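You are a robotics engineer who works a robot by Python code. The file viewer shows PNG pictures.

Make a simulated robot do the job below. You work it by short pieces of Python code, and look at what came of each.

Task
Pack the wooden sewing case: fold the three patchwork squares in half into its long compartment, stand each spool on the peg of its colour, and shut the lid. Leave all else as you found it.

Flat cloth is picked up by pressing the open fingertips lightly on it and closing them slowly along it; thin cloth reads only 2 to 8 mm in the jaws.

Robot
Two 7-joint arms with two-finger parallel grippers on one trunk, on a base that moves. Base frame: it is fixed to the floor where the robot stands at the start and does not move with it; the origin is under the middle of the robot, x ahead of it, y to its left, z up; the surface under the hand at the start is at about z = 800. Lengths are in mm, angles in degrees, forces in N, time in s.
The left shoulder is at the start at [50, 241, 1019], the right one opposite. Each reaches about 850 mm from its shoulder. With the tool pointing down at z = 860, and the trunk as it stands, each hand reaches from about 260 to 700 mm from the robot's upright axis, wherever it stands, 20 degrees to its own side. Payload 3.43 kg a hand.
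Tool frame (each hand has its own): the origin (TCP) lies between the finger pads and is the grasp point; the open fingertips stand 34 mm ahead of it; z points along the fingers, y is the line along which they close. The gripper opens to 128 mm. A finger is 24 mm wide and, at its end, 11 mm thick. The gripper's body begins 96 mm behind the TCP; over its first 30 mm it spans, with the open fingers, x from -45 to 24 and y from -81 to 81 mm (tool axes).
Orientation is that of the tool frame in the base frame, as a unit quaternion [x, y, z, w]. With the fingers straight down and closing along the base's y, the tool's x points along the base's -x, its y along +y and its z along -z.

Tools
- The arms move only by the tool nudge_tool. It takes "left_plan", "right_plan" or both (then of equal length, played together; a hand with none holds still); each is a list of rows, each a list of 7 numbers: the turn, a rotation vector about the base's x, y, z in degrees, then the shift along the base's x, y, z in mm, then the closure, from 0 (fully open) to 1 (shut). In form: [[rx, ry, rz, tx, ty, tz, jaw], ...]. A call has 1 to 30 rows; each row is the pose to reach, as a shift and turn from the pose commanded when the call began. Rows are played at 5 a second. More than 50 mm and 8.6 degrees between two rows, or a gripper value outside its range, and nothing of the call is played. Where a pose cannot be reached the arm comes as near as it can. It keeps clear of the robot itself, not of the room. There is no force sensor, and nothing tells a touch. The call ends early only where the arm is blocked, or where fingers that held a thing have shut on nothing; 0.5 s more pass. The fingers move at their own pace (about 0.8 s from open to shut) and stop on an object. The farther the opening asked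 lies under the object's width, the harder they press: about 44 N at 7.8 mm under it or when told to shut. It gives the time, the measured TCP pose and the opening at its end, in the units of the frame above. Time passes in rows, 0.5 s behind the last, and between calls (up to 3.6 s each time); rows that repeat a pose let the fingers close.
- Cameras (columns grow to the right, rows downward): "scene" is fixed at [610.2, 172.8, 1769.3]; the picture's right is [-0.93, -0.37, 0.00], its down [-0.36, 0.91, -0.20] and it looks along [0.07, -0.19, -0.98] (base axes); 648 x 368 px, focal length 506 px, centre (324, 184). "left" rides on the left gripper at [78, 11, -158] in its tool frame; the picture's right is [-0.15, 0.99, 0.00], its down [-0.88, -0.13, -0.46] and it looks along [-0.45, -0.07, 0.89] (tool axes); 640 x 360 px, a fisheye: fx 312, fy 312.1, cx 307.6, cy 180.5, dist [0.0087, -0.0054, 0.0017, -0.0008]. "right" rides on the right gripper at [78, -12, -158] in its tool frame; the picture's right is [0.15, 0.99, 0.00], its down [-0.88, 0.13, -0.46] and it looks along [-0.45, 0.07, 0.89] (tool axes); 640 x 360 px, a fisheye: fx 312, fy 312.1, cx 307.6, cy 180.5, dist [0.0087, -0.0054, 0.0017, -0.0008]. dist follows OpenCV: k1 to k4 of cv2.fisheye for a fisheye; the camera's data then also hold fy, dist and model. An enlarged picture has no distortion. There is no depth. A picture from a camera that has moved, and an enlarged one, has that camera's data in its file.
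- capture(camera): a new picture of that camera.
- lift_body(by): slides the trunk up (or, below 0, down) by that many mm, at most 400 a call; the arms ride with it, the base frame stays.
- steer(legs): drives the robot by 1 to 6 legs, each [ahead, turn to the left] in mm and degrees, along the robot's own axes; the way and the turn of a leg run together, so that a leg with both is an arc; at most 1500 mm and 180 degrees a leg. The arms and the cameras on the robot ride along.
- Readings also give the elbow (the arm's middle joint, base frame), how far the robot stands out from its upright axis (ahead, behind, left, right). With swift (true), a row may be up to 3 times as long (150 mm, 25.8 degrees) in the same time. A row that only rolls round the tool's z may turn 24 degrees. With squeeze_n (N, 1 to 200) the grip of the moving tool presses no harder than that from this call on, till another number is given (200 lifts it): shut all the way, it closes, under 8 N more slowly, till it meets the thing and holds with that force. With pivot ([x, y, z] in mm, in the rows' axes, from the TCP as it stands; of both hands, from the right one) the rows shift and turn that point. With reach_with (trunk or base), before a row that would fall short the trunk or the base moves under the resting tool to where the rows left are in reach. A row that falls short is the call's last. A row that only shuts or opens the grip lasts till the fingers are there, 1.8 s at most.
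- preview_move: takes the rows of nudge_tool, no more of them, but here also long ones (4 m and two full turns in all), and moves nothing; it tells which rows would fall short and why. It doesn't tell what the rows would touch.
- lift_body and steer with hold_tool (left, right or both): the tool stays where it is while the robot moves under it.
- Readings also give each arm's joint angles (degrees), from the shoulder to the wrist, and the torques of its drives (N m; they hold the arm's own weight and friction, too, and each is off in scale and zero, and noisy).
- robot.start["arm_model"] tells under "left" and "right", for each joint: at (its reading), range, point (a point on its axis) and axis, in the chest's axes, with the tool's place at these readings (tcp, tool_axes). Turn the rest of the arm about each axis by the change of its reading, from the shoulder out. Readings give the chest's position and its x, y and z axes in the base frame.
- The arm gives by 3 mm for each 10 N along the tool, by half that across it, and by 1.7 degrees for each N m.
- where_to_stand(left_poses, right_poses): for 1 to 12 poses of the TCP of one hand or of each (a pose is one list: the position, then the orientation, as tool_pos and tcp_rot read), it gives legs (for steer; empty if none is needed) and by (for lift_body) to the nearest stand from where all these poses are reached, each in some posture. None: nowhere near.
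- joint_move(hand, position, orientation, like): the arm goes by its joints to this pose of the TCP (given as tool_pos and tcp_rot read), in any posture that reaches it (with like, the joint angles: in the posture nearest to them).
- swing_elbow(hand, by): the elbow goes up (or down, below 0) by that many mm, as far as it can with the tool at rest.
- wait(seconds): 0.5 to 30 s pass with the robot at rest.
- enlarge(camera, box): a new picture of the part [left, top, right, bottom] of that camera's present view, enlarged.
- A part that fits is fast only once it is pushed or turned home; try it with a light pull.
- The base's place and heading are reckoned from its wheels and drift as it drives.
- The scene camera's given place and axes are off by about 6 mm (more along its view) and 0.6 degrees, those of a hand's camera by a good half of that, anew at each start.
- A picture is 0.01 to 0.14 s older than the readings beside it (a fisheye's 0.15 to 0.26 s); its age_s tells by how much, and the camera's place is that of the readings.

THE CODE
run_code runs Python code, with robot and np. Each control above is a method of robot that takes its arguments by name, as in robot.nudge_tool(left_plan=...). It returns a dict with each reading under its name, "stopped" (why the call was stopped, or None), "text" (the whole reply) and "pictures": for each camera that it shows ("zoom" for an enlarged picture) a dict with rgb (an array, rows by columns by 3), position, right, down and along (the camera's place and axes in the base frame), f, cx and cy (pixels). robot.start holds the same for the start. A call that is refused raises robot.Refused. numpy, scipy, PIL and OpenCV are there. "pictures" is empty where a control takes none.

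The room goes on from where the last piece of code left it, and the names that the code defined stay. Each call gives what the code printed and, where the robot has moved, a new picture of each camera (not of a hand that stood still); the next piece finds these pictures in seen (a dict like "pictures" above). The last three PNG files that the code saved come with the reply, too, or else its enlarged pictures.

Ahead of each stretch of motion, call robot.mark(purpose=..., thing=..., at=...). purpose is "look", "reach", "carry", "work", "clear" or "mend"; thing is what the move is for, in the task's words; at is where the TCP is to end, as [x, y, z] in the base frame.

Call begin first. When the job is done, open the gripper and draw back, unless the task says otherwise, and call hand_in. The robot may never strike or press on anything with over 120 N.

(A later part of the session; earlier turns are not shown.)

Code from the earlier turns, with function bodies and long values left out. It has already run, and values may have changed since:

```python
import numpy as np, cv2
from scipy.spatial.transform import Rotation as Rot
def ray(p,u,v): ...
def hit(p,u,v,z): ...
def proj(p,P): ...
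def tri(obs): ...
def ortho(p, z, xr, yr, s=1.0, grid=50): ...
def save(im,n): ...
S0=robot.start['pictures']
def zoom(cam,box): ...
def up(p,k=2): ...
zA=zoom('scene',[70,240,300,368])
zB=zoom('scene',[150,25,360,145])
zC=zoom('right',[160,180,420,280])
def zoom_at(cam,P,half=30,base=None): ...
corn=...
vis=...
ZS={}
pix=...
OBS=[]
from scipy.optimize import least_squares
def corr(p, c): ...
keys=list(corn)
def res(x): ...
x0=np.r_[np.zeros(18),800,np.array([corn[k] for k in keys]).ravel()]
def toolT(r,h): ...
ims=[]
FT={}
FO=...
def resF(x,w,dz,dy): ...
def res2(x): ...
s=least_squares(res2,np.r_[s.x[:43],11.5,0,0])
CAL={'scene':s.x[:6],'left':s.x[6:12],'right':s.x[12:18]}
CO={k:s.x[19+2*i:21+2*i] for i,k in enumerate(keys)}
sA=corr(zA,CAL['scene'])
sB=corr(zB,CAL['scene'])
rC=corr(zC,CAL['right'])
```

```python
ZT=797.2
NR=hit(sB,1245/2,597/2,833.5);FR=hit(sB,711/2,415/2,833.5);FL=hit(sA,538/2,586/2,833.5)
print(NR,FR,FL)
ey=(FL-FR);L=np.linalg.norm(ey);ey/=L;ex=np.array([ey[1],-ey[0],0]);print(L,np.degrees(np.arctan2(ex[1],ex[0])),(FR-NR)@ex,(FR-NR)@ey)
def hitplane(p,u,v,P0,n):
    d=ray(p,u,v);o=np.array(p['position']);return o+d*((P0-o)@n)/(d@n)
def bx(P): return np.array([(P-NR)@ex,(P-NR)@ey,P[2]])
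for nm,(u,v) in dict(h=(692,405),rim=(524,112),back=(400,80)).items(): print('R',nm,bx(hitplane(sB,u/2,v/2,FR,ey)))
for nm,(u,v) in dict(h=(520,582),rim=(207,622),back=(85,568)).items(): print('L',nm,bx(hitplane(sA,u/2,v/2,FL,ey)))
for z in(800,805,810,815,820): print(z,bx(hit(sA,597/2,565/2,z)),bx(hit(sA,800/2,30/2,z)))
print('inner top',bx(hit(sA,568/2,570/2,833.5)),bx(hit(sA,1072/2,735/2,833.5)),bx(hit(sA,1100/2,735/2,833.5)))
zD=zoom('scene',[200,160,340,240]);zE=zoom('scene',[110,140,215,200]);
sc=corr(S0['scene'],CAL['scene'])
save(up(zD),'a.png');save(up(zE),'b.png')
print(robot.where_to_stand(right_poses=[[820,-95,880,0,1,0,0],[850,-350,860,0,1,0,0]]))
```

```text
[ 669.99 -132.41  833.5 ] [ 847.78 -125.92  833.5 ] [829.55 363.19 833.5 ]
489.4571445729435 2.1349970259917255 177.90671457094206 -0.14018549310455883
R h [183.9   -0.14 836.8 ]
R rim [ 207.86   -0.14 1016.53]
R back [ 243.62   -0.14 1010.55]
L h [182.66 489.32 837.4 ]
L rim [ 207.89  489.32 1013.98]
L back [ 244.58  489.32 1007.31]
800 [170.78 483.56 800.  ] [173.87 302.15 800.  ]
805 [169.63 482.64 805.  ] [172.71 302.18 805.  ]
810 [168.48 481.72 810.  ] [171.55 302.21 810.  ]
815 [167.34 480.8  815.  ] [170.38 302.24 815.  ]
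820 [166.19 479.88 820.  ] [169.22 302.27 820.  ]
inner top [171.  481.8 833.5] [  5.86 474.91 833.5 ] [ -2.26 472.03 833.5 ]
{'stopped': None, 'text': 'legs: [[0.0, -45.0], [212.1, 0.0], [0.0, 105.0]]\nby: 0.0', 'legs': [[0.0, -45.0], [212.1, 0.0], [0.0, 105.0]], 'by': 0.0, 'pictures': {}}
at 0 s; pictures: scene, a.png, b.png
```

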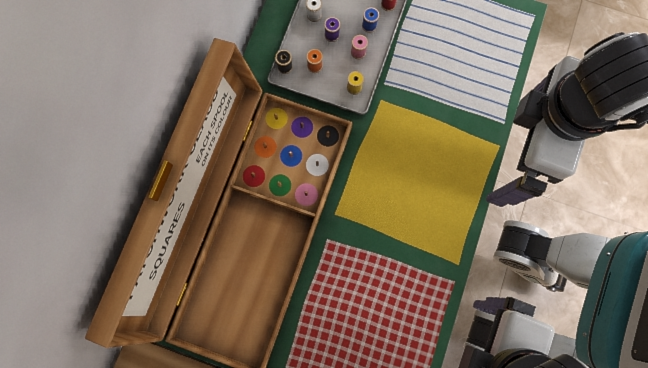

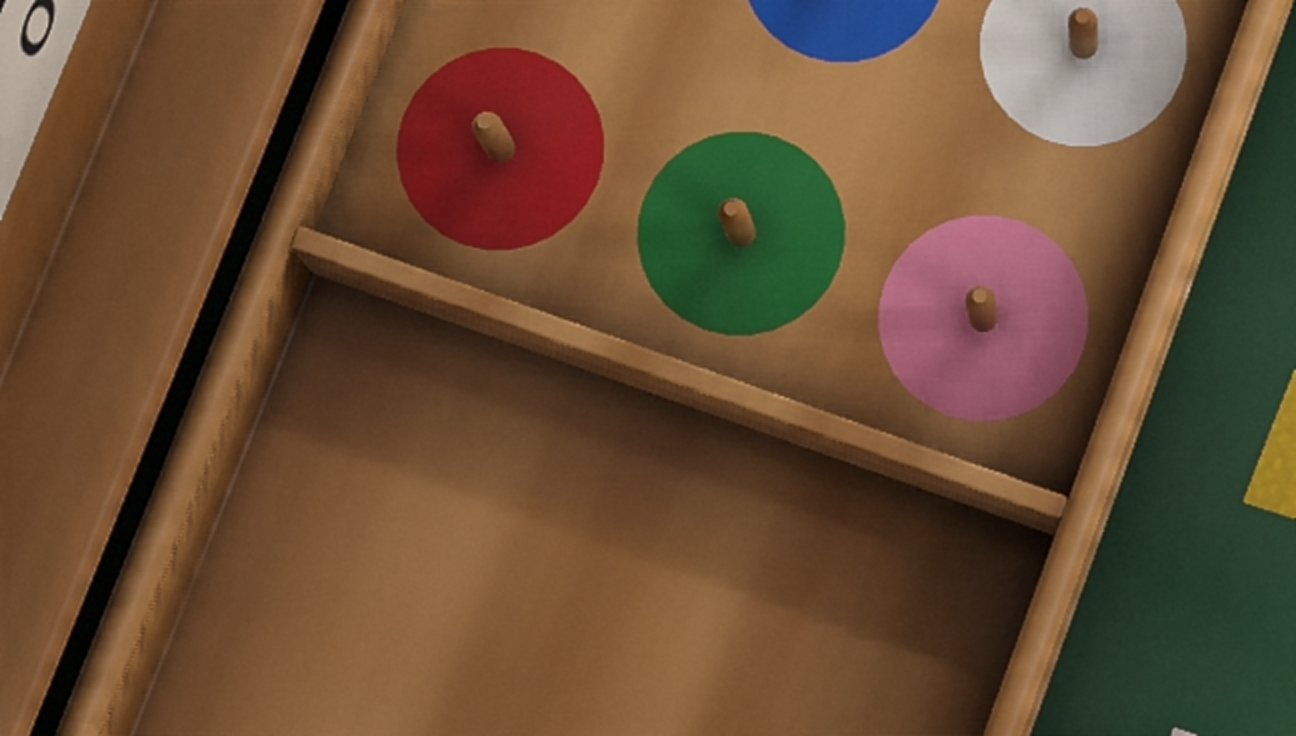

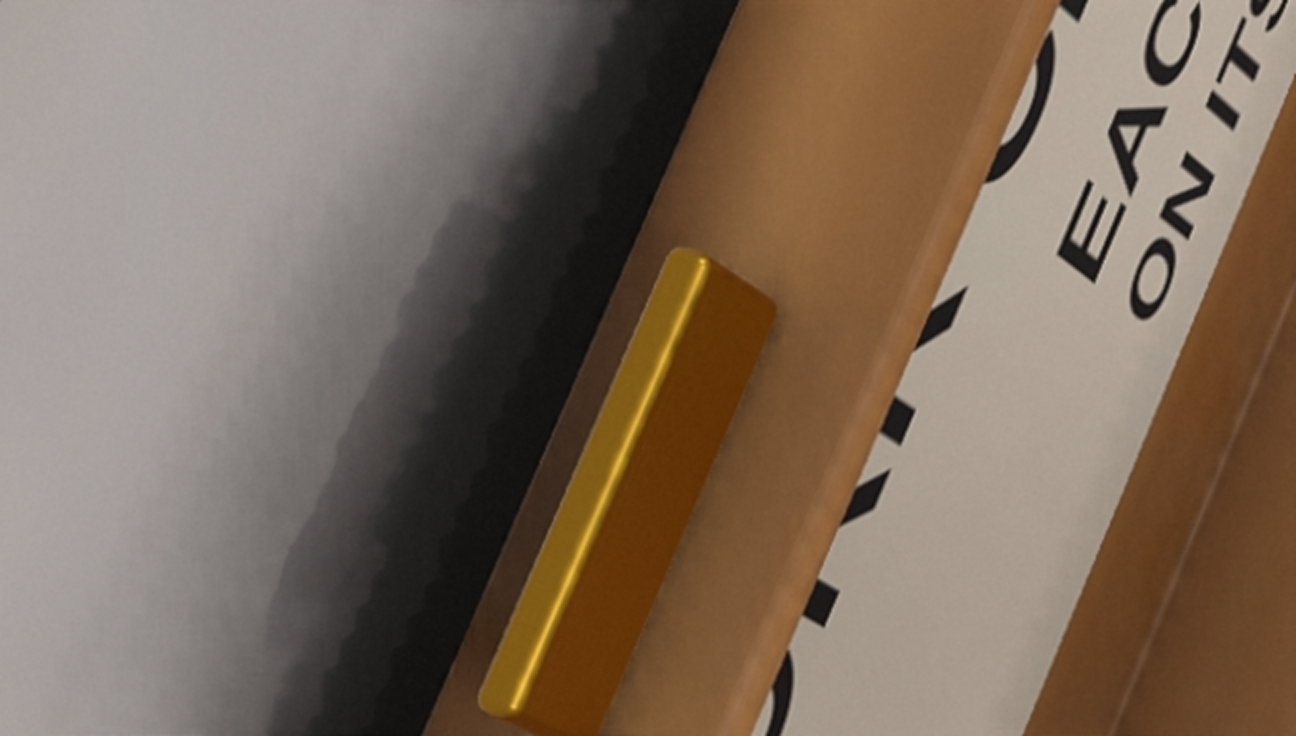

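```python
zF=zoom('scene',[420,190,648,368]);zG=zoom('left',[100,0,460,120]);zH=zoom('right',[20,0,300,100])
save(up(zF),'a.png');save(up(zG,1.5),'b.png');save(up(zH,1.5),'c.png')
for z in (100,400,800,1000,1200):
    print(z,[np.round(hit(sc,u,v,z)[:2]) for u,v in[(497,255),(578,335),(600,265),(648,233)]])
for P in ([820,-95,870],[850,-220,860],[700,-420,860],[820,40,870]):
    print(P,robot.where_to_stand(right_poses=[P+[0,1,0,0]])['text'])
```

```text
100 [array([ 118., -129.]), array([-197.,   16.]), array([-203., -222.]), array([-322., -381.])]
400 [array([207., -74.]), array([-51.,  44.]), array([ -56., -150.]), array([-153., -281.])]
800 [array([326.,  -1.]), array([144.,  82.]), array([141., -55.]), array([  72., -147.])]
1000 [array([385.,  35.]), array([241., 101.]), array([239.,  -7.]), array([185., -80.])]
1200 [array([445.,  72.]), array([339., 120.]), array([337.,  41.]), array([297., -13.])]
[820, -95, 870] legs: [[150.0, 0.0], [0.0, 60.0]]
by: 0.0
[850, -220, 860] legs: [[0.0, -26.6], [167.7, 0.0], [0.0, 86.6]]
by: 0.0
[700, -420, 860] legs: [[150.0, 0.0], [0.0, 15.0]]
by: 0.0
[820, 40, 870] legs: [[150.0, 0.0], [0.0, 60.0]]
by: 0.0
at 0 s; pictures: scene, a.png, b.png, c.png
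```

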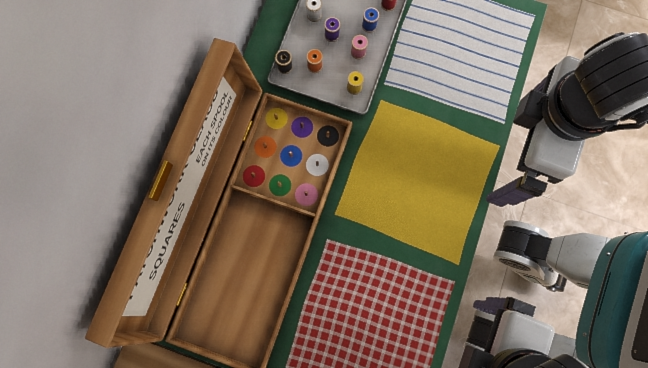

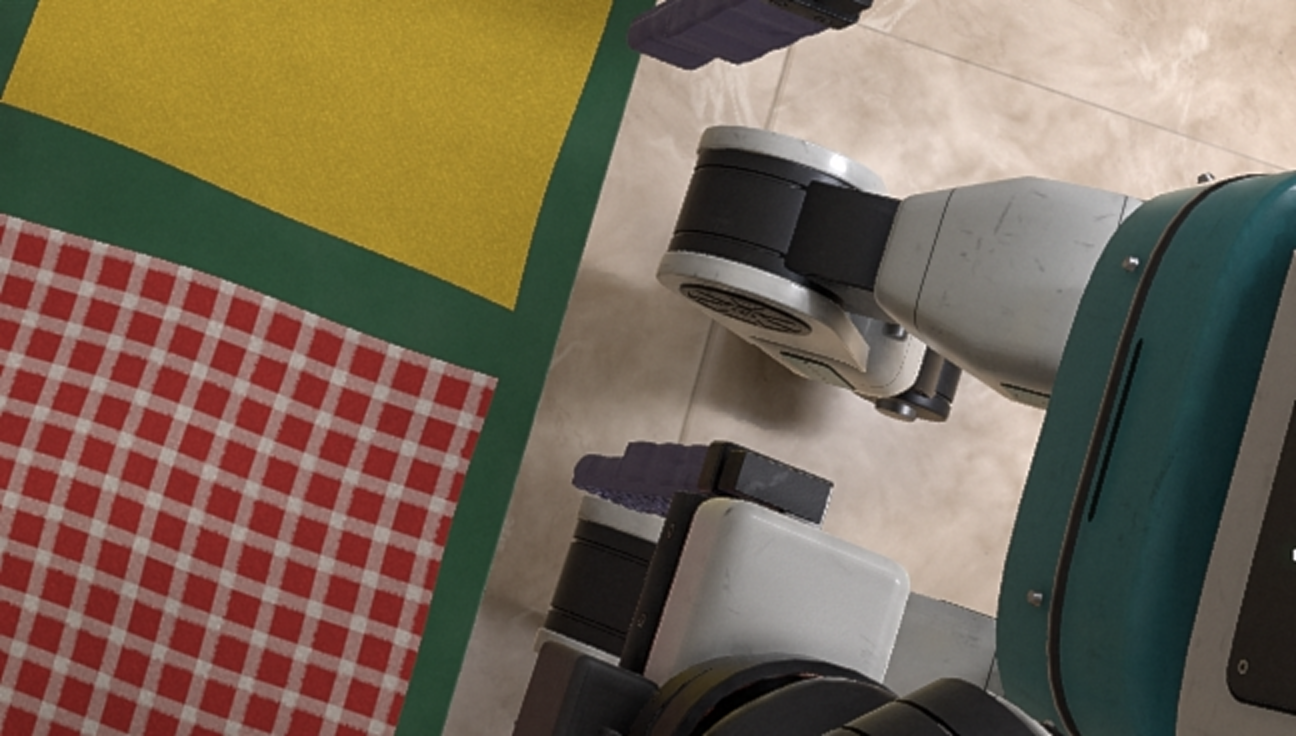

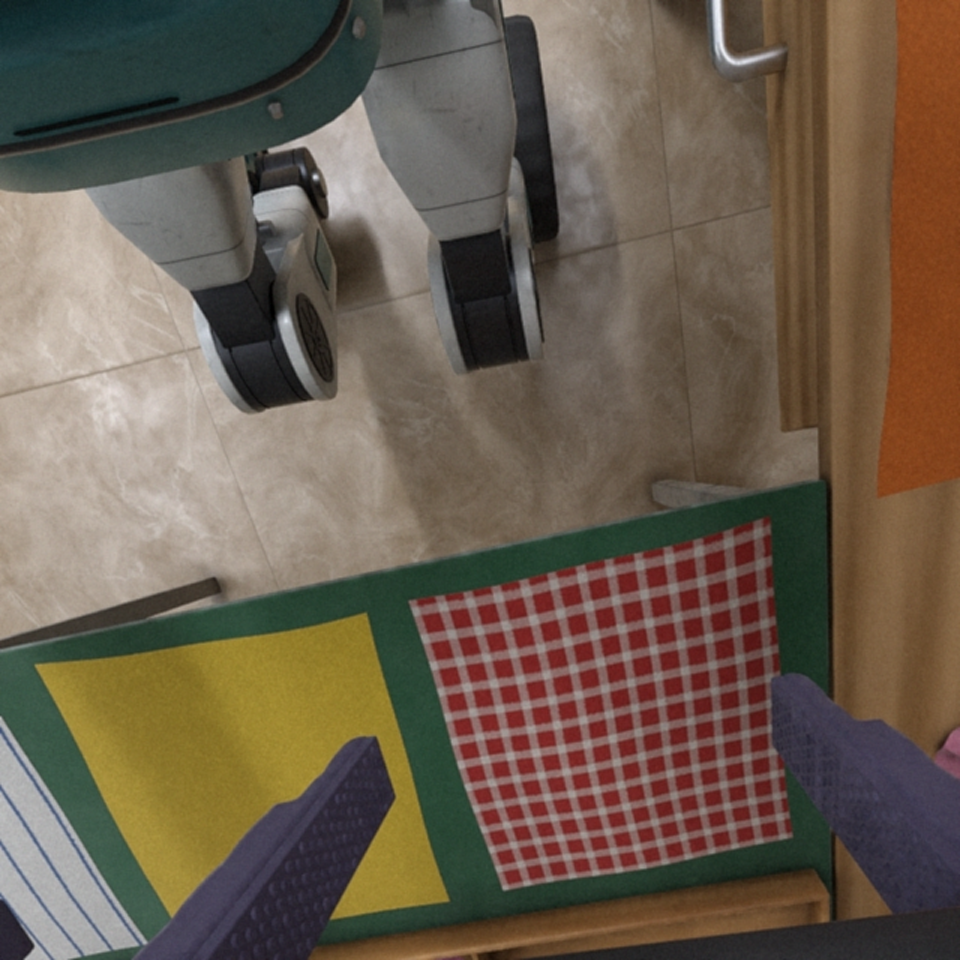

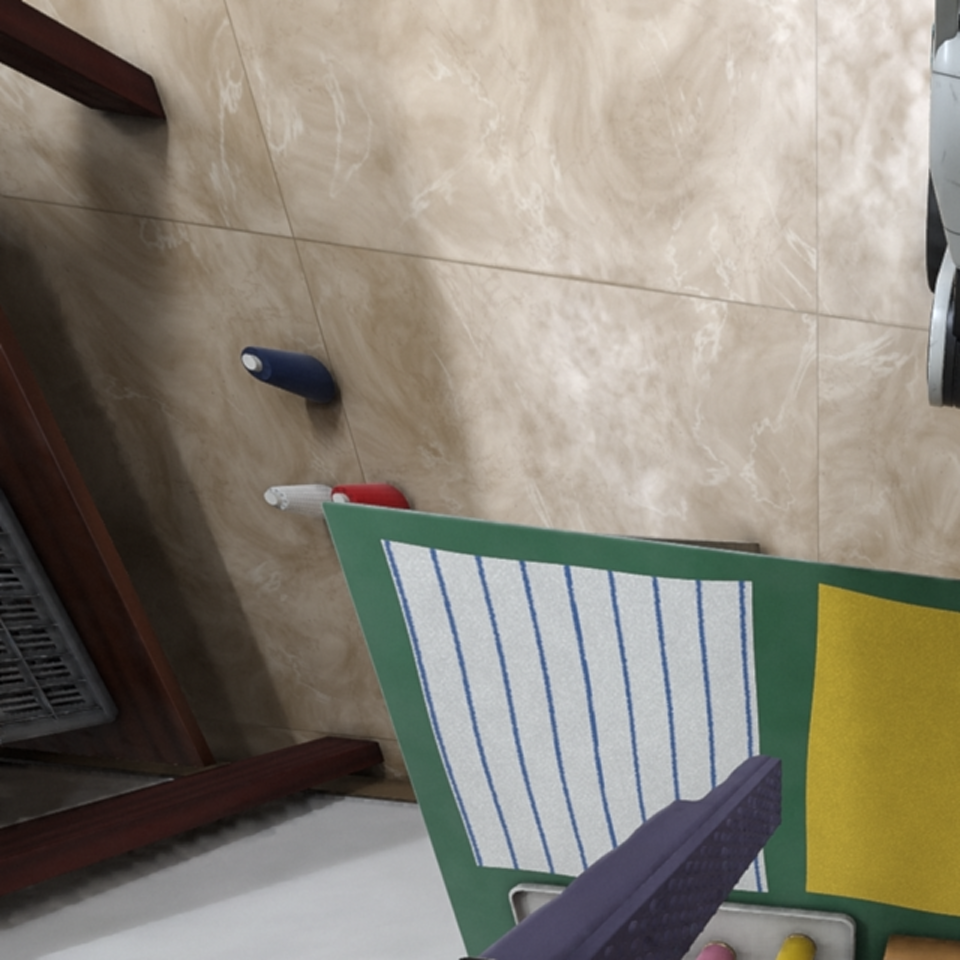

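```python
sF=corr(zF,CAL['scene']);lG=corr(zG,CAL['left'])
for a in[(1131,263),(1035,597),(1205,180)]:
    for b in[(275,108),(360,27)]:
        print(a,b,tri([(sF,a[0]/2,a[1]/2),(lG,b[0]/1.5,b[1]/1.5)]))
print('slot',tri([(sF,1092/2,518/2),(lG,176/1.5,100/1.5)]),tri([(sF,1140/2,342/2),(lG,17/1.5,133/1.5)]))
print('knee',tri([(sF,745/2,308/2),(lG,315/1.5,337/1.5)]))
for z in (800,850,900,950): print(z,hit(lG,150/1.5,172/1.5,z),hit(sF,1030/2,440/2,z))
print('table edge',hit(lG,820/1.5,481/1.5,ZT),hit(lG,400/1.5,567/1.5,ZT),hit(lG,0/1.5,650/1.5,ZT))
for z in (600,700,750):print('handle',hit(lG,715/1.5,60/1.5,z))
print('legs',hit(lG,655/1.5,492/1.5,0),hit(lG,217/1.5,587/1.5,0))
zI=zoom('right',[200,0,560,100]);save(up(zI,1.5),'a.png')
```

```text
(1131, 263) (275, 108) (array([-135.02, -165.03,  212.79]), array([71.4, 71.4]))
(1131, 263) (360, 27) (array([1031.63,  431.87, 2691.18]), array([43., 43.]))
(1035, 597) (275, 108) (array([138.16,  77.52, 811.67]), array([0.4, 0.4]))
(1035, 597) (360, 27) (array([-218.68,    5.91,   91.12]), array([2.3, 2.3]))
(1205, 180) (275, 108) (array([ 411.94,  157.51, 1417.27]), array([93., 93.]))
(1205, 180) (360, 27) (array([ 879.39,  375.43, 2360.96]), array([43.9, 43.9]))
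slot (array([139.29,  40.35, 839.6 ]), array([0.4, 0.4])) (array([138.91, -39.24, 839.08]), array([0.2, 0.2]))
knee (array([138.88, -76.82, 352.04]), array([0.9, 0.9]))
800 [146.3  -0.7 800. ] [153.45  11.97 800.  ]
850 [165.59  21.77 850.  ] [177.32  20.4  850.  ]
900 [184.88  44.25 900.  ] [201.19  28.83 900.  ]
950 [204.17  66.72 950.  ] [225.06  37.26 950.  ]
table edge [350.57 355.46 797.2 ] [360.27  74.59 797.2 ] [ 371.36 -225.77  797.2 ]
handle [ 74.37 341.63 600.  ]
handle [112.15 320.08 700.  ]
handle [131.04 309.31 750.  ]
legs [377.48 335.85   0.  ] [ 413.21 -502.77    0.  ]
at 0 s; pictures: a.png
```

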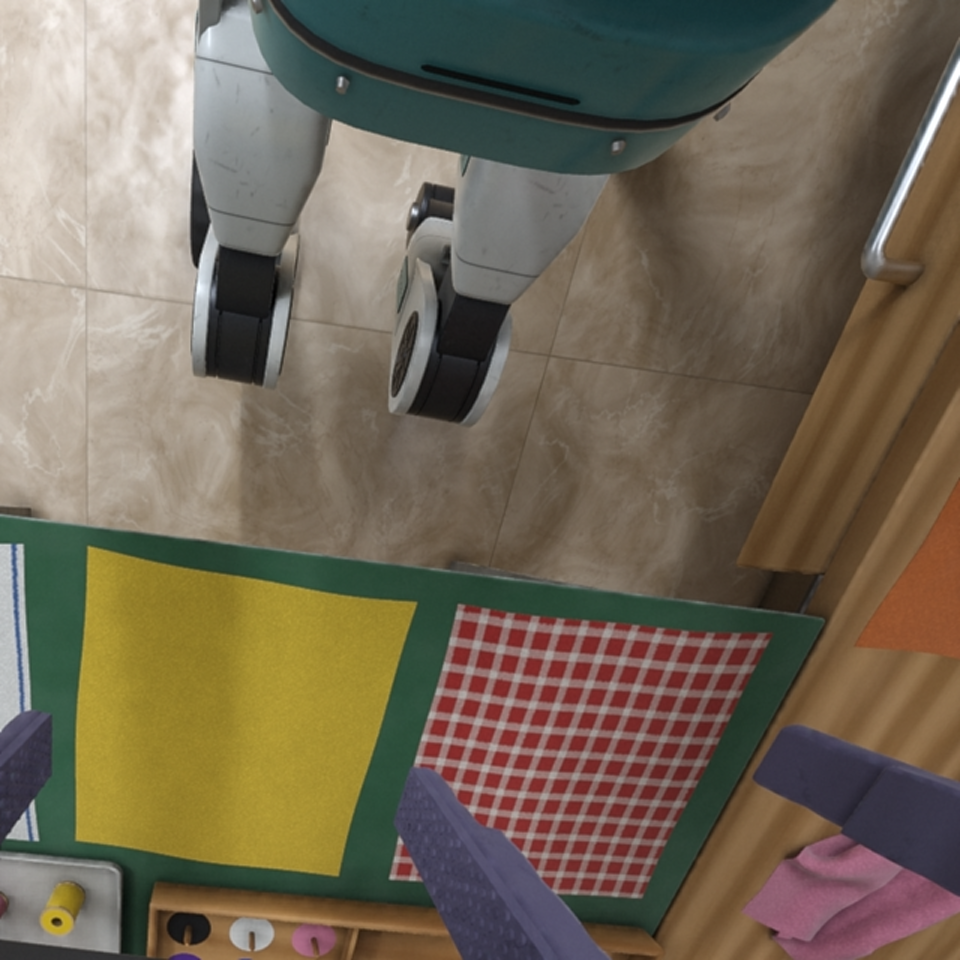

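```python
AM=robot.start['arm_model']
def fk(h,q):
    m=AM[h];R=np.eye(3);t=np.zeros(3);pts=[]
    for i in range(7):
        a=np.array(m['axis'][i]);a=a/np.linalg.norm(a);p=np.array(m['point'][i])
        pts.append(R@p+t)
        Ri=Rot.from_rotvec(a*np.radians(q[i]-m['at'][i])).as_matrix()
        t=R@(p-Ri@p)+t;R=R@Ri
    return R@np.array(m['tcp'])+t,R@np.array(m['tool_axes']).T,pts
def ik(h,P,R,base=(0,0,0,1018.6),q0=None):
    Rb=Rot.from_euler('z',base[2],degrees=True).as_matrix()
    Pc=Rb.T@(np.array(P)-[base[0],base[1],base[3]]);Rc=Rb.T@R.as_matrix()
    rg=np.array(AM[h]['range']);q0=np.array(AM[h]['at'] if q0 is None else q0,float)
    def f(q):
        p,r,_=fk(h,q);m=np.minimum(q-rg[:,0],rg[:,1]-q)
        return np.r_[p-Pc,200*Rot.from_matrix(r@Rc.T).as_rotvec(),0.002*(q-q0),0.02*np.maximum(0,20-m)]
    s=least_squares(f,np.clip(q0,rg[:,0]+.1,rg[:,1]-.1),bounds=(rg[:,0],rg[:,1]))
    return s.x,np.linalg.norm(s.fun[:6])
DOWN=Rot.from_quat([0,1,0,0])
def ori(yaw=0,tilt=0,az=0,roll=0):
    # yaw about z; tilt: fingers lean toward azimuth az; roll: about the az direction
    a=np.radians(az);return Rot.from_rotvec(np.radians(tilt)*np.array([np.sin(a),-np.cos(a),0]))*Rot.from_rotvec(np.radians(roll)*np.array([np.cos(a),np.sin(a),0]))*Rot.from_euler('z',yaw,degrees=True)*DOWN
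def tcp(tip,R): return np.array(tip,float)-R.apply([0,0,34])
def B(X,Y,z): return np.r_[(NR+X*ex+Y*ey)[:2],z]
def test(nm,h,tip,R,base):
    q,e=ik(h,tcp(tip,R),R,base);print(f'{nm:10s}{h:6s}',base,np.round(q),round(e,1))
for base in[(150,0,-25,1060),(150,0,-32,1060)]:
    test('stripe','left',[517,-268,797],ori(92),base);test('stripe','right',[527,-486,797],ori(-88),base)
for base in[(150,0,10,1060),(150,0,18,1060),(150,0,26,1060)]:
    test('yellow','left',[511,25,797],ori(90),base);test('yellow','right',[511,-195,797],ori(-90),base)
    test('red','left',[492,314,797],ori(93),base);test('red','right',[507,94,797],ori(-87),base)
    test('far','left',B(160,443,925),ori(92,30,2),base);test('far','right',B(160,223,925),ori(-88,30,2),base)
    test('near','left',B(45,443,810),ori(92,30,2),base);test('near','right',B(45,223,810),ori(-88,30,2),base)
print(ori(92,30,2).apply([0,0,1]),ori(92).apply([1,0,0]))
print([bx(hit(corr(zD,CAL['scene']),u/2,v/2,831)) for u,v in[(293,250),(1062,515),(300,228)]])
```

```text
stripe    left   (150, 0, -25, 1060) [ 106.   -7. -110.   73.  -67.   75.   10.] 0.0
stripe    right  (150, 0, -25, 1060) [ 113.   37. -127.   78.  -66.   73.  -86.] 0.0
stripe    left   (150, 0, -32, 1060) [ 119.   -4. -127.   82.  -50.   61.    9.] 0.0
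stripe    right  (150, 0, -32, 1060) [ 110.   24. -127.   68.  -61.   72.  -91.] 0.0
yellow    left   (150, 0, 10, 1060) [ 128.   -4. -125.  101.  -51.   53.  -20.] 0.0
yellow    right  (150, 0, 10, 1060) [ 125.   63. -127.  135.  -83.   76.  -15.] 0.0
red       left   (150, 0, 10, 1060) [ 122.   54. -127.  120.  -79.   72.  -39.] 0.0
red       right  (150, 0, 10, 1060) [ 129.   -4. -127.  101.  -49.   52.   -6.] 0.0
far       left   (150, 0, 10, 1060) [ 120.   24. -127.   66.  -69.   54.  -62.] 0.0
far       right  (150, 0, 10, 1060) [ 119.   -4. -127.   56.  -70.   63.  -28.] 0.0
near      left   (150, 0, 10, 1060) [ 115.   42. -127.  103. -102.   49.  -32.] 0.0
near      right  (150, 0, 10, 1060) [ 118.    0. -127.   91.  -92.   57.    9.] 0.0
yellow    left   (150, 0, 18, 1060) [ 113.   -6. -111.   94.  -66.   67.  -18.] 0.0
yellow    right  (150, 0, 18, 1060) [ 127.   80. -127.  141.  -87.   85.  -13.] 0.0
red       left   (150, 0, 18, 1060) [ 121.   40. -127.  112.  -73.   67.  -44.] 0.0
red       right  (150, 0, 18, 1060) [ 128.    6. -128.  109.  -56.   52.    3.] 0.0
far       left   (150, 0, 18, 1060) [ 115.    9. -127.   51.  -59.   54.  -72.] 0.0
far       right  (150, 0, 18, 1060) [ 122.    9. -128.   69.  -77.   64.  -20.] 0.0
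near      left   (150, 0, 18, 1060) [ 114.   29. -127.   94.  -95.   44.  -37.] 0.0
near      right  (150, 0, 18, 1060) [ 118.   11. -127.   99.  -98.   61.   15.] 0.0
yellow    left   (150, 0, 26, 1060) [101. -11. -98.  86. -79.  80. -20.] 0.0
yellow    right  (150, 0, 26, 1060) [ 135.   97. -130.  144.  -88.   97.  -15.] 10.6
red       left   (150, 0, 26, 1060) [ 120.   26. -127.  103.  -67.   64.  -51.] 0.0
red       right  (150, 0, 26, 1060) [ 127.   17. -128.  117.  -64.   55.   12.] 0.0
far       left   (150, 0, 26, 1060) [ 106.   -7. -116.   28.  -62.   62.  -82.] 0.0
far       right  (150, 0, 26, 1060) [ 125.   22. -127.   81.  -84.   67.  -13.] 0.0
near      left   (150, 0, 26, 1060) [ 113.   16. -127.   84.  -86.   40.  -44.] 0.0
near      right  (150, 0, 26, 1060) [ 118.   23. -127.  108. -103.   67.   20.] 0.0
[ 0.5   0.02 -0.87] [ 0.03 -1.    0.  ]
[array([171.39, 194.5 , 831.  ]), array([  6.35, 193.11, 831.  ]), array([171.74, 189.8 , 831.  ])]
at 0 s; pictures: none, as the robot has not moved
```

```python
from scipy.spatial.transform import Slerp
last=robot.start
CMD={h:toolT(last,h) for h in('left','right')}
JAW={'left':0.,'right':0.}
def jaw(w): return float(np.clip(1-w/128.,0,1))
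def row(h,P,R,j):
    p0,R0=CMD[h];return [*np.degrees((R*R0.inv()).as_rotvec()).tolist(),*(np.array(P)-p0).tolist(),float(j)]
def show(r):
    for h in('left','right'):
        p,R=toolT(r,h);print(h,np.round(p,1),'tip',np.round(p+R.apply([0,0,34]),1),'z',np.round(R.apply([0,0,1]),3),'w',r[h+'_gripper_width'],'q',r[h+'_joint angles'])
    print('t',r['t'],'base',r['robot x, y, heading'],'chest',r['chest position'],'stopped',r['stopped'])
for sep in(240,220,200,180):
    r=robot.preview_move(left_plan=[row('left',[450,sep/2,950],ori(90),.6)],right_plan=[row('right',[450,-sep/2,950],ori(-90),.6)])
    print(sep,r['text'])
```

```text
240 every row is in reach
220 every row is in reach
200 every row is in reach
180 every row is in reach
at 0 s; pictures: scene
```

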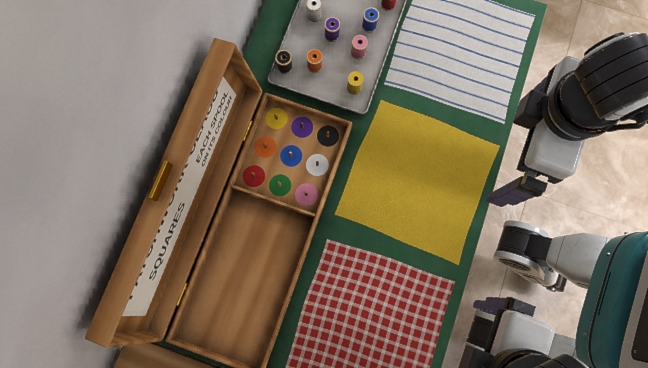

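```python
for sep in(160,140,100,40):
    r=robot.preview_move(left_plan=[row('left',[450,sep/2,950],ori(90),.6)],right_plan=[row('right',[450,-sep/2,950],ori(-90),.6)])
    print(sep,r['text'])
z1=zoom('scene',[480,10,648,200]);z2=zoom('right',[500,60,640,300]);z3=zoom('left',[0,150,120,360])
save(up(z1),'a.png');save(up(z2,1.5),'b.png');save(up(z3,1.5),'c.png')
```

```text
160 every row is in reach
140 every row is in reach
100 left hand would fall short: row 1 (row 1: the arm would meet the other arm; short by 19.0 mm and 8.0 degrees; another posture of the arm reaches the last pose; with reach_with the robot looks for a place from which the rows are in reach)
right hand would fall short: row 1 (row 1: the arm would meet the other arm; short by 10.0 mm and 5.0 degrees; another posture of the arm reaches the last pose; with reach_with the robot looks for a place from which the rows are in reach)
40 left hand would fall short: row 1 (row 1: the arm would meet the other arm; short by 61.0 mm and 24.0 degrees; the last pose is in reach with the trunk moved by -100.0 mm; with reach_with the robot looks for a place from which the rows are in reach)
right hand would fall short: row 1 (row 1: the arm would meet the other arm; short by 41.0 mm and 21.0 degrees; another posture of the arm reaches the last pose; with reach_with the robot looks for a place from which the rows are in reach)
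at 0 s; pictures: scene, a.png, b.png, c.png
```

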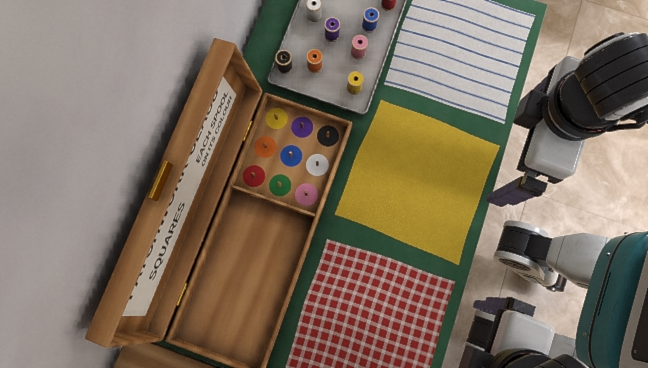

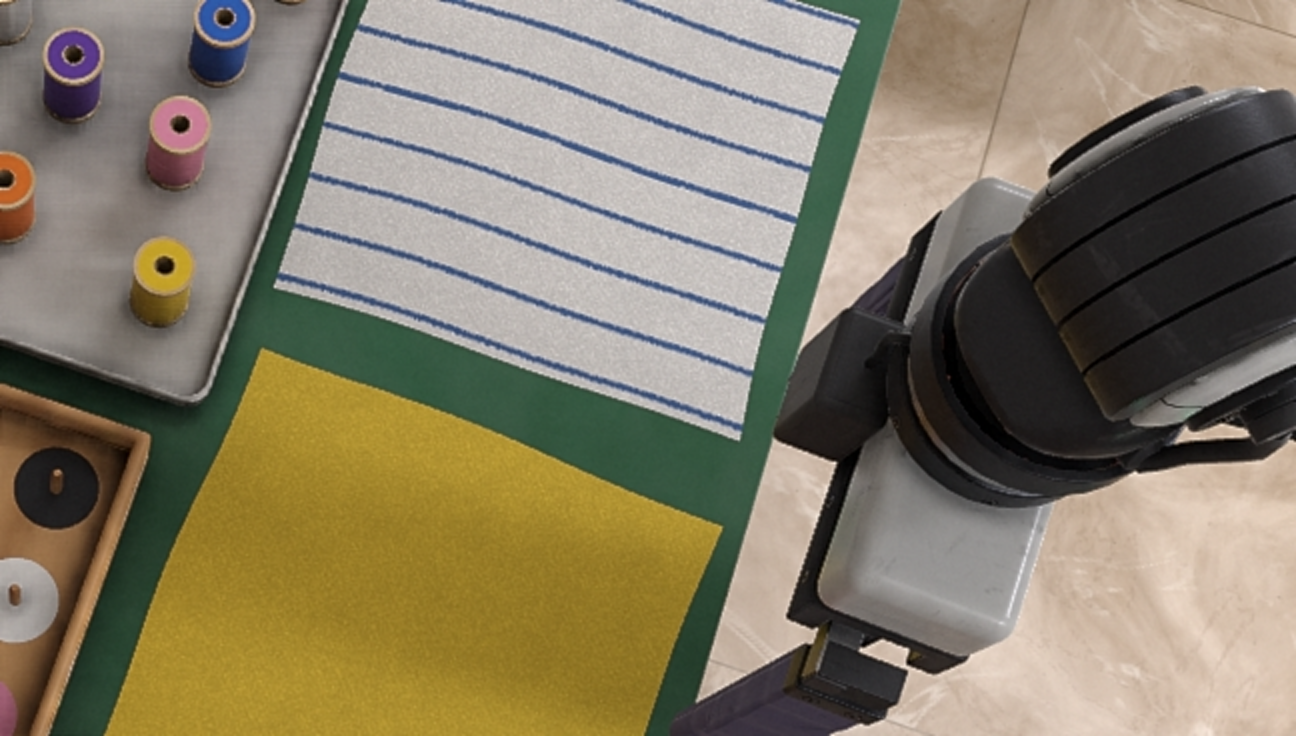

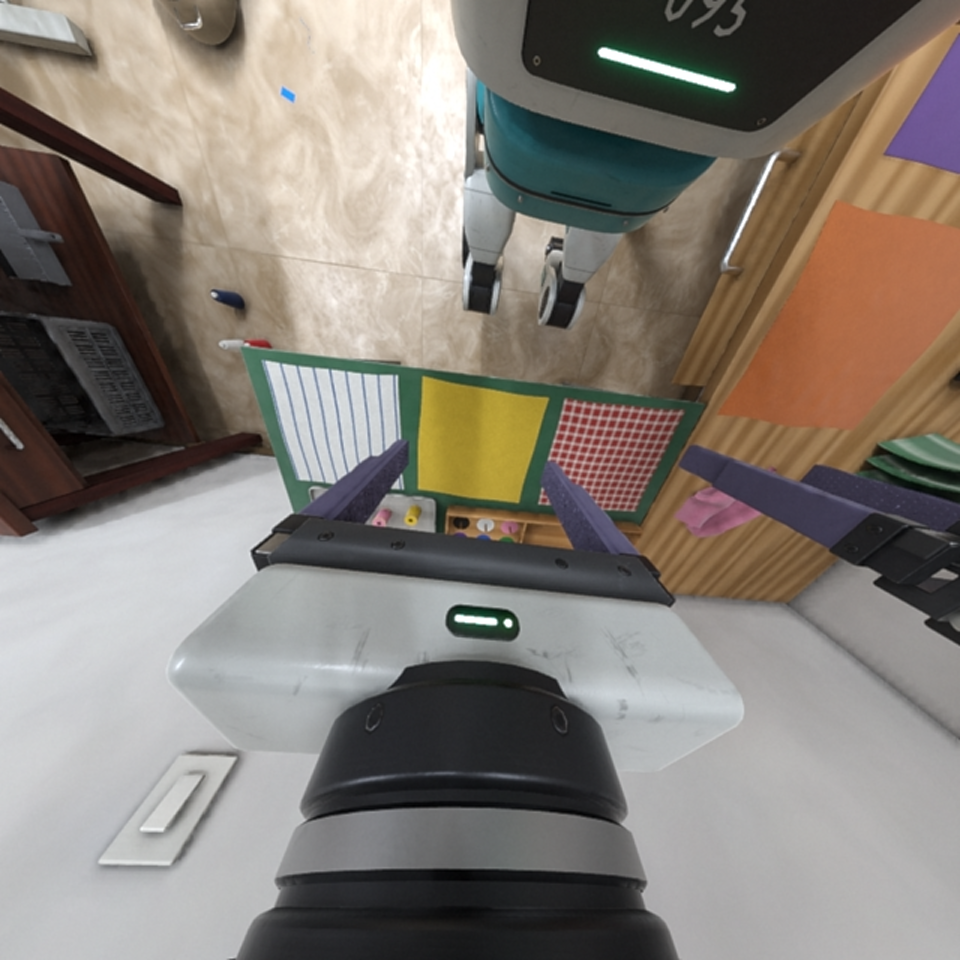

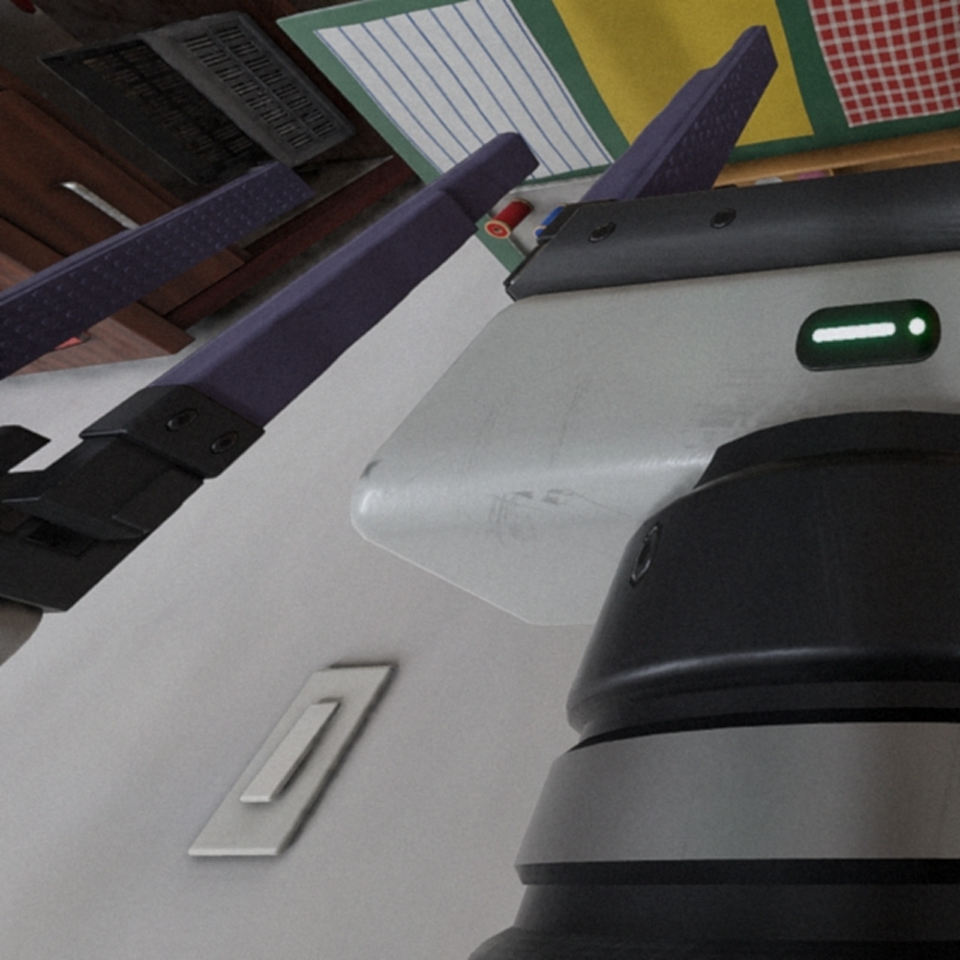

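```python
def sync(r):
    global last
    last=r
    for h in('left','right'): CMD[h]=toolT(r,h)
def path(h,wps,n=None,vmax=40.,amax=7.5,ease=True):
    """wps: list of (P,R,jaw). Evenly timed rows through the waypoints, eased at both ends."""
    Ps=[CMD[h][0]]+[np.array(w[0],float) for w in wps];Rs=Rot.concatenate([CMD[h][1]]+[w[1] for w in wps]);Js=[JAW[h]]+[w[2] for w in wps]
    c=[max(np.linalg.norm(Ps[i+1]-Ps[i])/vmax,np.degrees((Rs[i+1]*Rs[i].inv()).magnitude())/amax,1e-3) for i in range(len(wps))]
    T=np.r_[0,np.cumsum(c)]
    if n is None: n=int(np.ceil(T[-1]))+(1 if ease else 0)
    w=np.ones(n)
    if ease and n>2: w[0]=.55;w[-1]=.45
    t=np.minimum(np.cumsum(w)/w.sum()*T[-1],T[-1])
    sl=Slerp(T,Rs);Ps=np.array(Ps)
    return [(np.array([np.interp(x,T,Ps[:,k]) for k in range(3)]),sl(x),float(np.interp(x,T,Js))) for x in t]
def play(left=None,right=None,preview=False,**kw):
    global last
    a={}
    for h,pl in(('left',left),('right',right)):
        if pl is not None: a[h+'_plan']=[row(h,*w) for w in pl]
    if preview: return robot.preview_move(**a)['text']
    r=robot.nudge_tool(**a,**kw);last=r
    for h,pl in(('left',left),('right',right)):
        if pl is not None:
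            JAW[h]=pl[-1][2]
            if r['stopped']: CMD[h]=toolT(r,h)
            else: CMD[h]=(np.array(pl[-1][0]),pl[-1][1])
            p,R=toolT(r,h);print(h,'err',np.round(p-pl[-1][0],1),round(np.degrees((R*pl[-1][1].inv()).magnitude()),2))
    show(r)
    if r['stopped']: print(r['text'])
    return r
def both(wl,wr,**kw):
    n=kw.pop('n',None) or max(len(path('left',wl,**kw)),len(path('right',wr,**kw)))
    return path('left',wl,n=n,**kw),path('right',wr,n=n,**kw)
robot.mark(purpose='reach',thing='striped patchwork square',at=[522,-375,830])
r=robot.steer(legs=[[135,-28]]);sync(r);show(r);print(r['text'])
```

```text
left [ 567.2  -59.7 1091.2] tip [ 567.2  -59.8 1057.2] z [-0. -0. -1.] w 128.1 q [154.4, 30.6, -124.6, 87.6, -38.6, 99.5, -135.8]
right [ 460.3 -320.  1107. ] tip [ 460.3 -320.  1073. ] z [ 0.  0. -1.] w 128.1 q [149.7, 11.9, -124.0, 70.1, -31.6, 99.3, -135.5]
t 1.9 base [124.7, -33.5, -29.1] chest [127.2, -32.7, 1018.6] stopped None
t: 1.9
left_tool_pos: [567.2, -59.7, 1091.2]
left_tcp_rot: [0.25, 0.968, -0.001, 0.0]
left_gripper_width: 128.1
left_joint angles: [154.4, 30.6, -124.6, 87.6, -38.6, 99.5, -135.8]
left_joint torques: [9.74, -1.98, 4.35, -4.19, -0.06, -0.08, 0.06]
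left_elbow: [470.0, 217.0, 1262.0]
right_tool_pos: [460.3, -320.0, 1107.0]
right_tcp_rot: [0.249, 0.968, 0.0, 0.0]
right_gripper_width: 128.1
right_joint angles: [149.7, 11.9, -124.0, 70.1, -31.6, 99.3, -135.5]
right_joint torques: [11.75, 1.08, 2.6, -5.61, -0.1, 0.04, -0.05]
right_elbow: [175.0, -389.0, 1278.0]
trunk travel left (down, up): [-190.0, 211.0]
robot x, y, heading: [124.7, -33.5, -29.1]
stands out: [480.0, 280.0, 460.0, 360.0]
chest position: [127.2, -32.7, 1018.6]
chest axes: [[0.8753, -0.4836, 0.0002], [0.4836, 0.8753, -0.0003], [0.0, 0.0004, 1.0]]
at 2 s; pictures: scene, right, left
```

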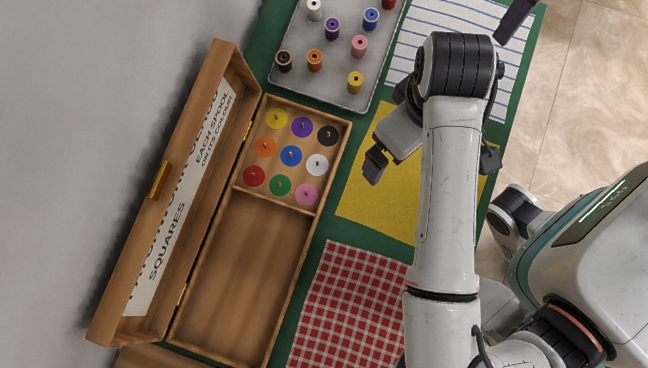

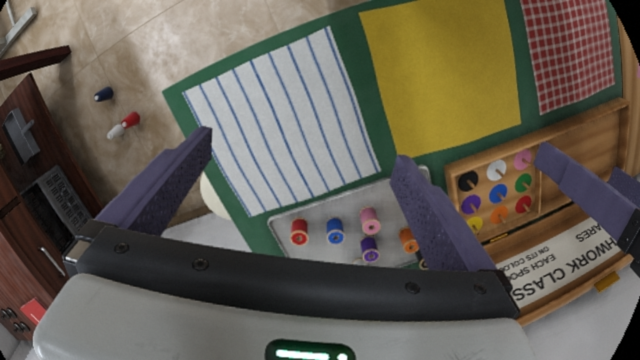

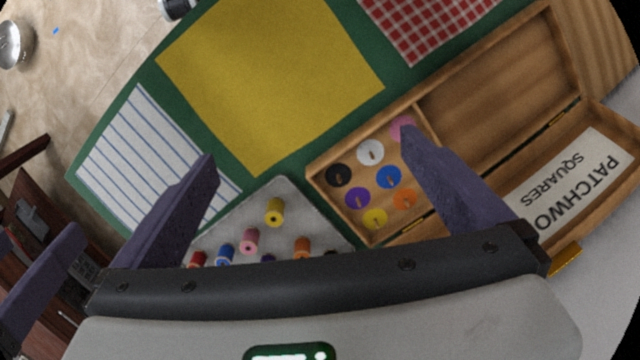

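```python
S1=dict(seen)
def cam(p,h): return corr(p,CAL[h])
def corner_obs(h,base,ks,world=lambda P:P,half=30):
    out=[];tiles=[]
    for k in ks:
        P=world(np.r_[CO[k],ZT]);z=zoom_at(h,P,half=half,base=base);u,v=proj(cam(z,h),P)[0]
        im=np.ascontiguousarray(z['rgb']);f=im.astype(float)
        m=((f[...,0]-0.72*f[...,1])>2).astype(np.float32)  # not green
        g=cv2.GaussianBlur(m,(0,0),1.5)
        u0,v0=int(u),int(v);R=45
        if not(R<u0<im.shape[1]-R and R<v0<im.shape[0]-R): print('out',k);continue
        c=cv2.goodFeaturesToTrack(g[v0-R:v0+R,u0-R:u0+R],1,.1,5,blockSize=9)
        if c is None: print('none',k);continue
        c=(c+[u0-R,v0-R]).astype(np.float32)
        c=cv2.cornerSubPix(g,c,(14,14),(3,3),(3,50,.01))[0,0]+.5
        out.append((h,z,k,float(c[0]),float(c[1])))
        t=im.copy();cv2.circle(t,(int(c[0]),int(c[1])),4,(255,0,255),1);cv2.circle(t,(u0,v0),2,(0,255,255),1)
        t=cv2.resize(t[v0-R:v0+R,u0-R:u0+R],None,fx=2,fy=2);cv2.putText(t,h[0]+' '+k,(3,14),0,.5,(0,255,255),1);tiles.append(t)
    return out,tiles
def mont(tiles,n=6,name='a.png'):
    tiles=list(tiles)
    while len(tiles)%n: tiles.append(np.zeros_like(tiles[0]))
    save(np.vstack([np.hstack(tiles[i:i+n]) for i in range(0,len(tiles),n)]),name)
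o1,t1=corner_obs('right',S1['right'],['sNL','sFL','sNR','sFR','yNR','yFR','yFL','rFR','rFL'])
o2,t2=corner_obs('left',S1['left'],['sNL','sFL','sNR','yNR','yFR','yFL','rFR'])
mont(t1+t2)
PG1={'left':zoom_at('left',B(89,98,820),half=75,base=S1['left']),'right':zoom_at('right',B(89,98,820),half=62,base=S1['right'])}
save(np.hstack([PG1['left']['rgb'],PG1['right']['rgb']]),'b.png')
LC1=zoom_at('left',B(89,340,820),half=100,base=S1['left']);TB1=zoom_at('left',B(225,245,1030),half=40,base=S1['left'])
save(np.hstack([LC1['rgb'],TB1['rgb']]),'c.png')
```

```text
none yFR
at 2 s; pictures: a.png, b.png, c.png
```

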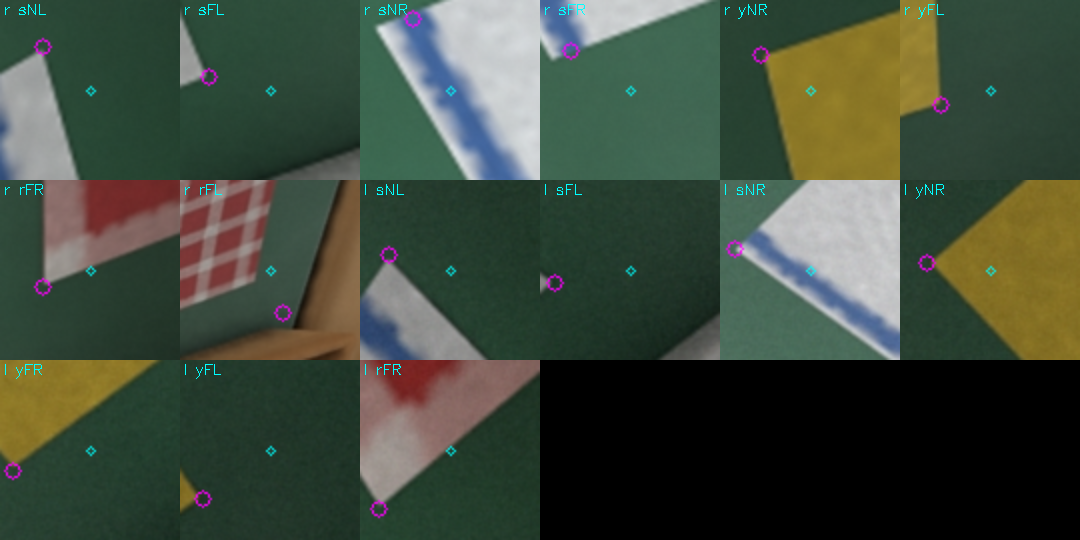

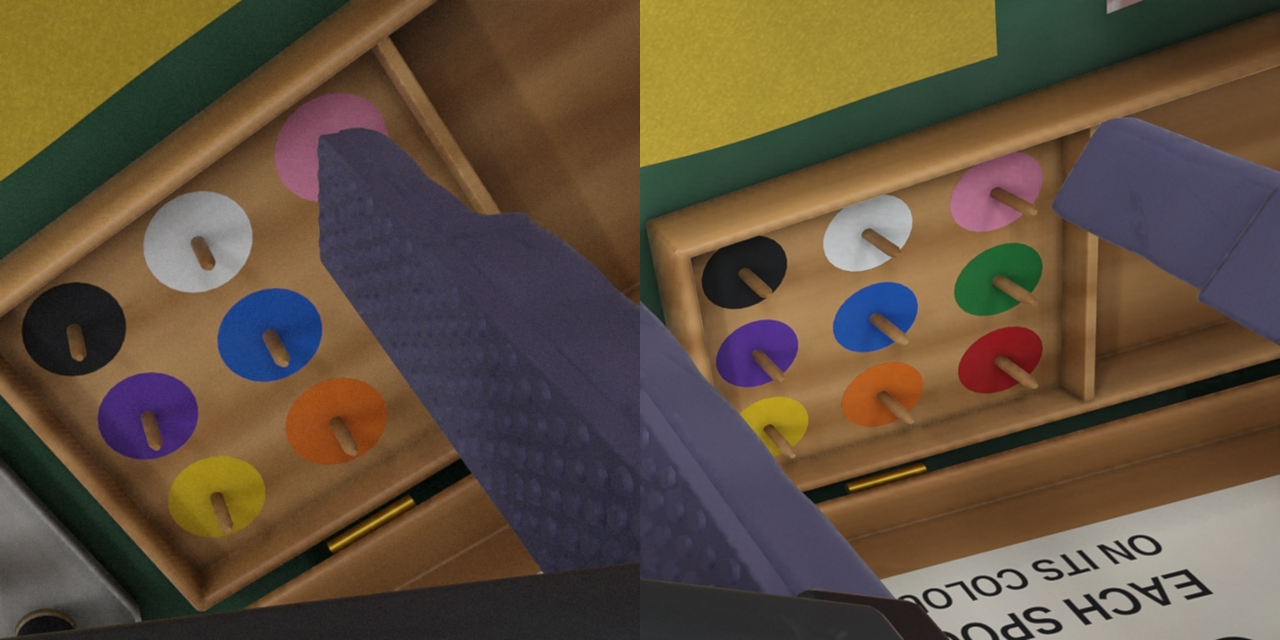

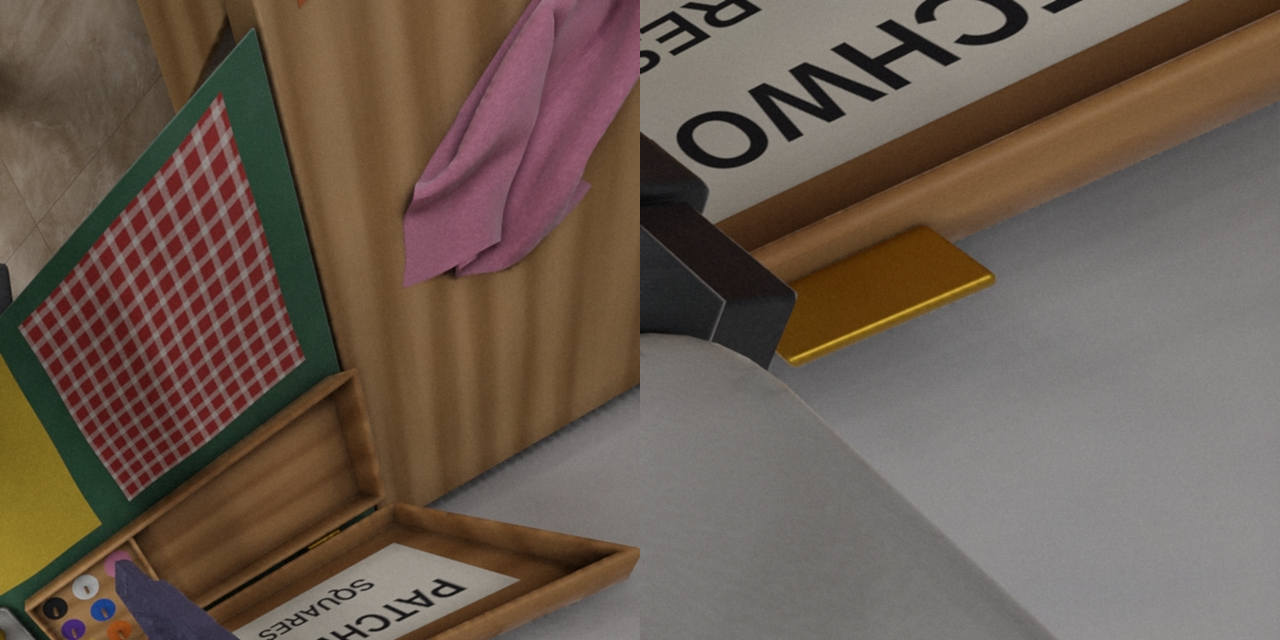

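```python
fix={('right','sNR'):(-18,4),('right','sFR'):(-10,4.5),('right','rFL'):(-14,-16.5)}
AO=[(h,p,k,u,v,0,1.0) for h,p,k,u,v in OBS]   # cam,pic,key,u,v,stand,sigma
for h,p,k,u,v in o1+o2:
    d=fix.get((h,k),(0,0));AO.append((h,p,k,u+d[0],v+d[1],1,2.0))
PEGS={'black':(0,0),'white':(0,1),'pink':(0,2),'purple':(1,0),'blue':(1,1),'green':(1,2),'yellow':(2,0),'orange':(2,1),'red':(2,2)}
def Dm(d,P): # told -> world
    R=Rot.from_euler('z',d[2],degrees=True);c=np.array([600.,0,0]);return R.apply(np.array(P,float)-c)+c+[d[0],d[1],0]
def Di(d,P):
    R=Rot.from_euler('z',-d[2],degrees=True);c=np.array([600.,0,0]);return R.apply(np.array(P,float)-c-[d[0],d[1],0])+c
def disc_fit(p,C,R=21.5,n=72,span=5,draw=None):
    """edge points of a round patch near C (told frame, p corrected); robust circle fit in the plane z=C[2]"""
    im=cv2.GaussianBlur(np.ascontiguousarray(p['rgb']).astype(np.float32),(0,0),.8);C=np.array(C,float)
    lab=cv2.cvtColor(im/255,cv2.COLOR_RGB2Lab)
    for it,sp in enumerate((span,2.5,1.5)):
        a=np.linspace(0,2*np.pi,n,endpoint=False);rr=np.arange(R-sp,R+sp,.1)
        P=C+np.stack([np.outer(np.cos(a),rr),np.outer(np.sin(a),rr),np.zeros((n,len(rr)))],-1)
        uv=proj(p,P.reshape(-1,3)).astype(np.float32).reshape(n,len(rr),2)-.5
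        L=cv2.remap(lab,uv[...,0],uv[...,1],cv2.INTER_LINEAR,borderMode=cv2.BORDER_REPLICATE)
        g=np.linalg.norm(L[:,6:]-L[:,:-6],axis=-1);i=g.argmax(1)+3
        E=P[np.arange(n),i][:,:2]
        best=None;rs=np.random.RandomState(0)
        for _ in range(200):
            q=E[rs.choice(n,3,replace=False)]
            try:c=np.linalg.solve(np.c_[2*q,np.ones(3)],(q**2).sum(1))
            except Exception: continue
            r0=np.sqrt(c[2]+c[0]**2+c[1]**2)
            if abs(r0-R)>.08*R+.5: continue
            inl=abs(np.linalg.norm(E-c[:2],axis=1)-r0)<.35
            if best is None or inl.sum()>best.sum(): best=inl
        if best is None: return None
        q=E[best];c=np.linalg.lstsq(np.c_[2*q,np.ones(len(q))],(q**2).sum(1),rcond=None)[0]
        C=np.r_[c[:2],C[2]];R=np.sqrt(c[2]+c[0]**2+c[1]**2)
    return C,R,best.mean()
zs2=zoom('scene',[215,95,365,215])
save(up(zs2),'a.png')
PEG={}
s2=cam(z2_:=zs2,'scene')
for k,(i,j) in PEGS.items():
    f=disc_fit(s2,B(36+53*i,36.5+60.5*j,817.5));PEG[k]=f[0];print(k,bx(f[0]),round(f[1],2),round(f[2],2))
    if f[2]>.6: AO.append(('scene',zs2,k,*proj(s2,f[0])[0],0,.5))
```

```text
black [ 36.25  36.69 817.5 ] 21.27 1.0
white [ 36.21  97.66 817.5 ] 21.57 1.0
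pink [ 36.19 158.64 817.5 ] 21.5 1.0
purple [ 89.32  36.71 817.5 ] 21.33 1.0
blue [ 89.23  97.7  817.5 ] 21.39 1.0
green [ 89.17 158.68 817.5 ] 21.31 1.0
yellow [142.25  36.71 817.5 ] 21.49 1.0
orange [142.23  97.68 817.5 ] 21.43 1.0
red [142.18 158.69 817.5 ] 21.38 1.0
at 2 s; pictures: a.png
```

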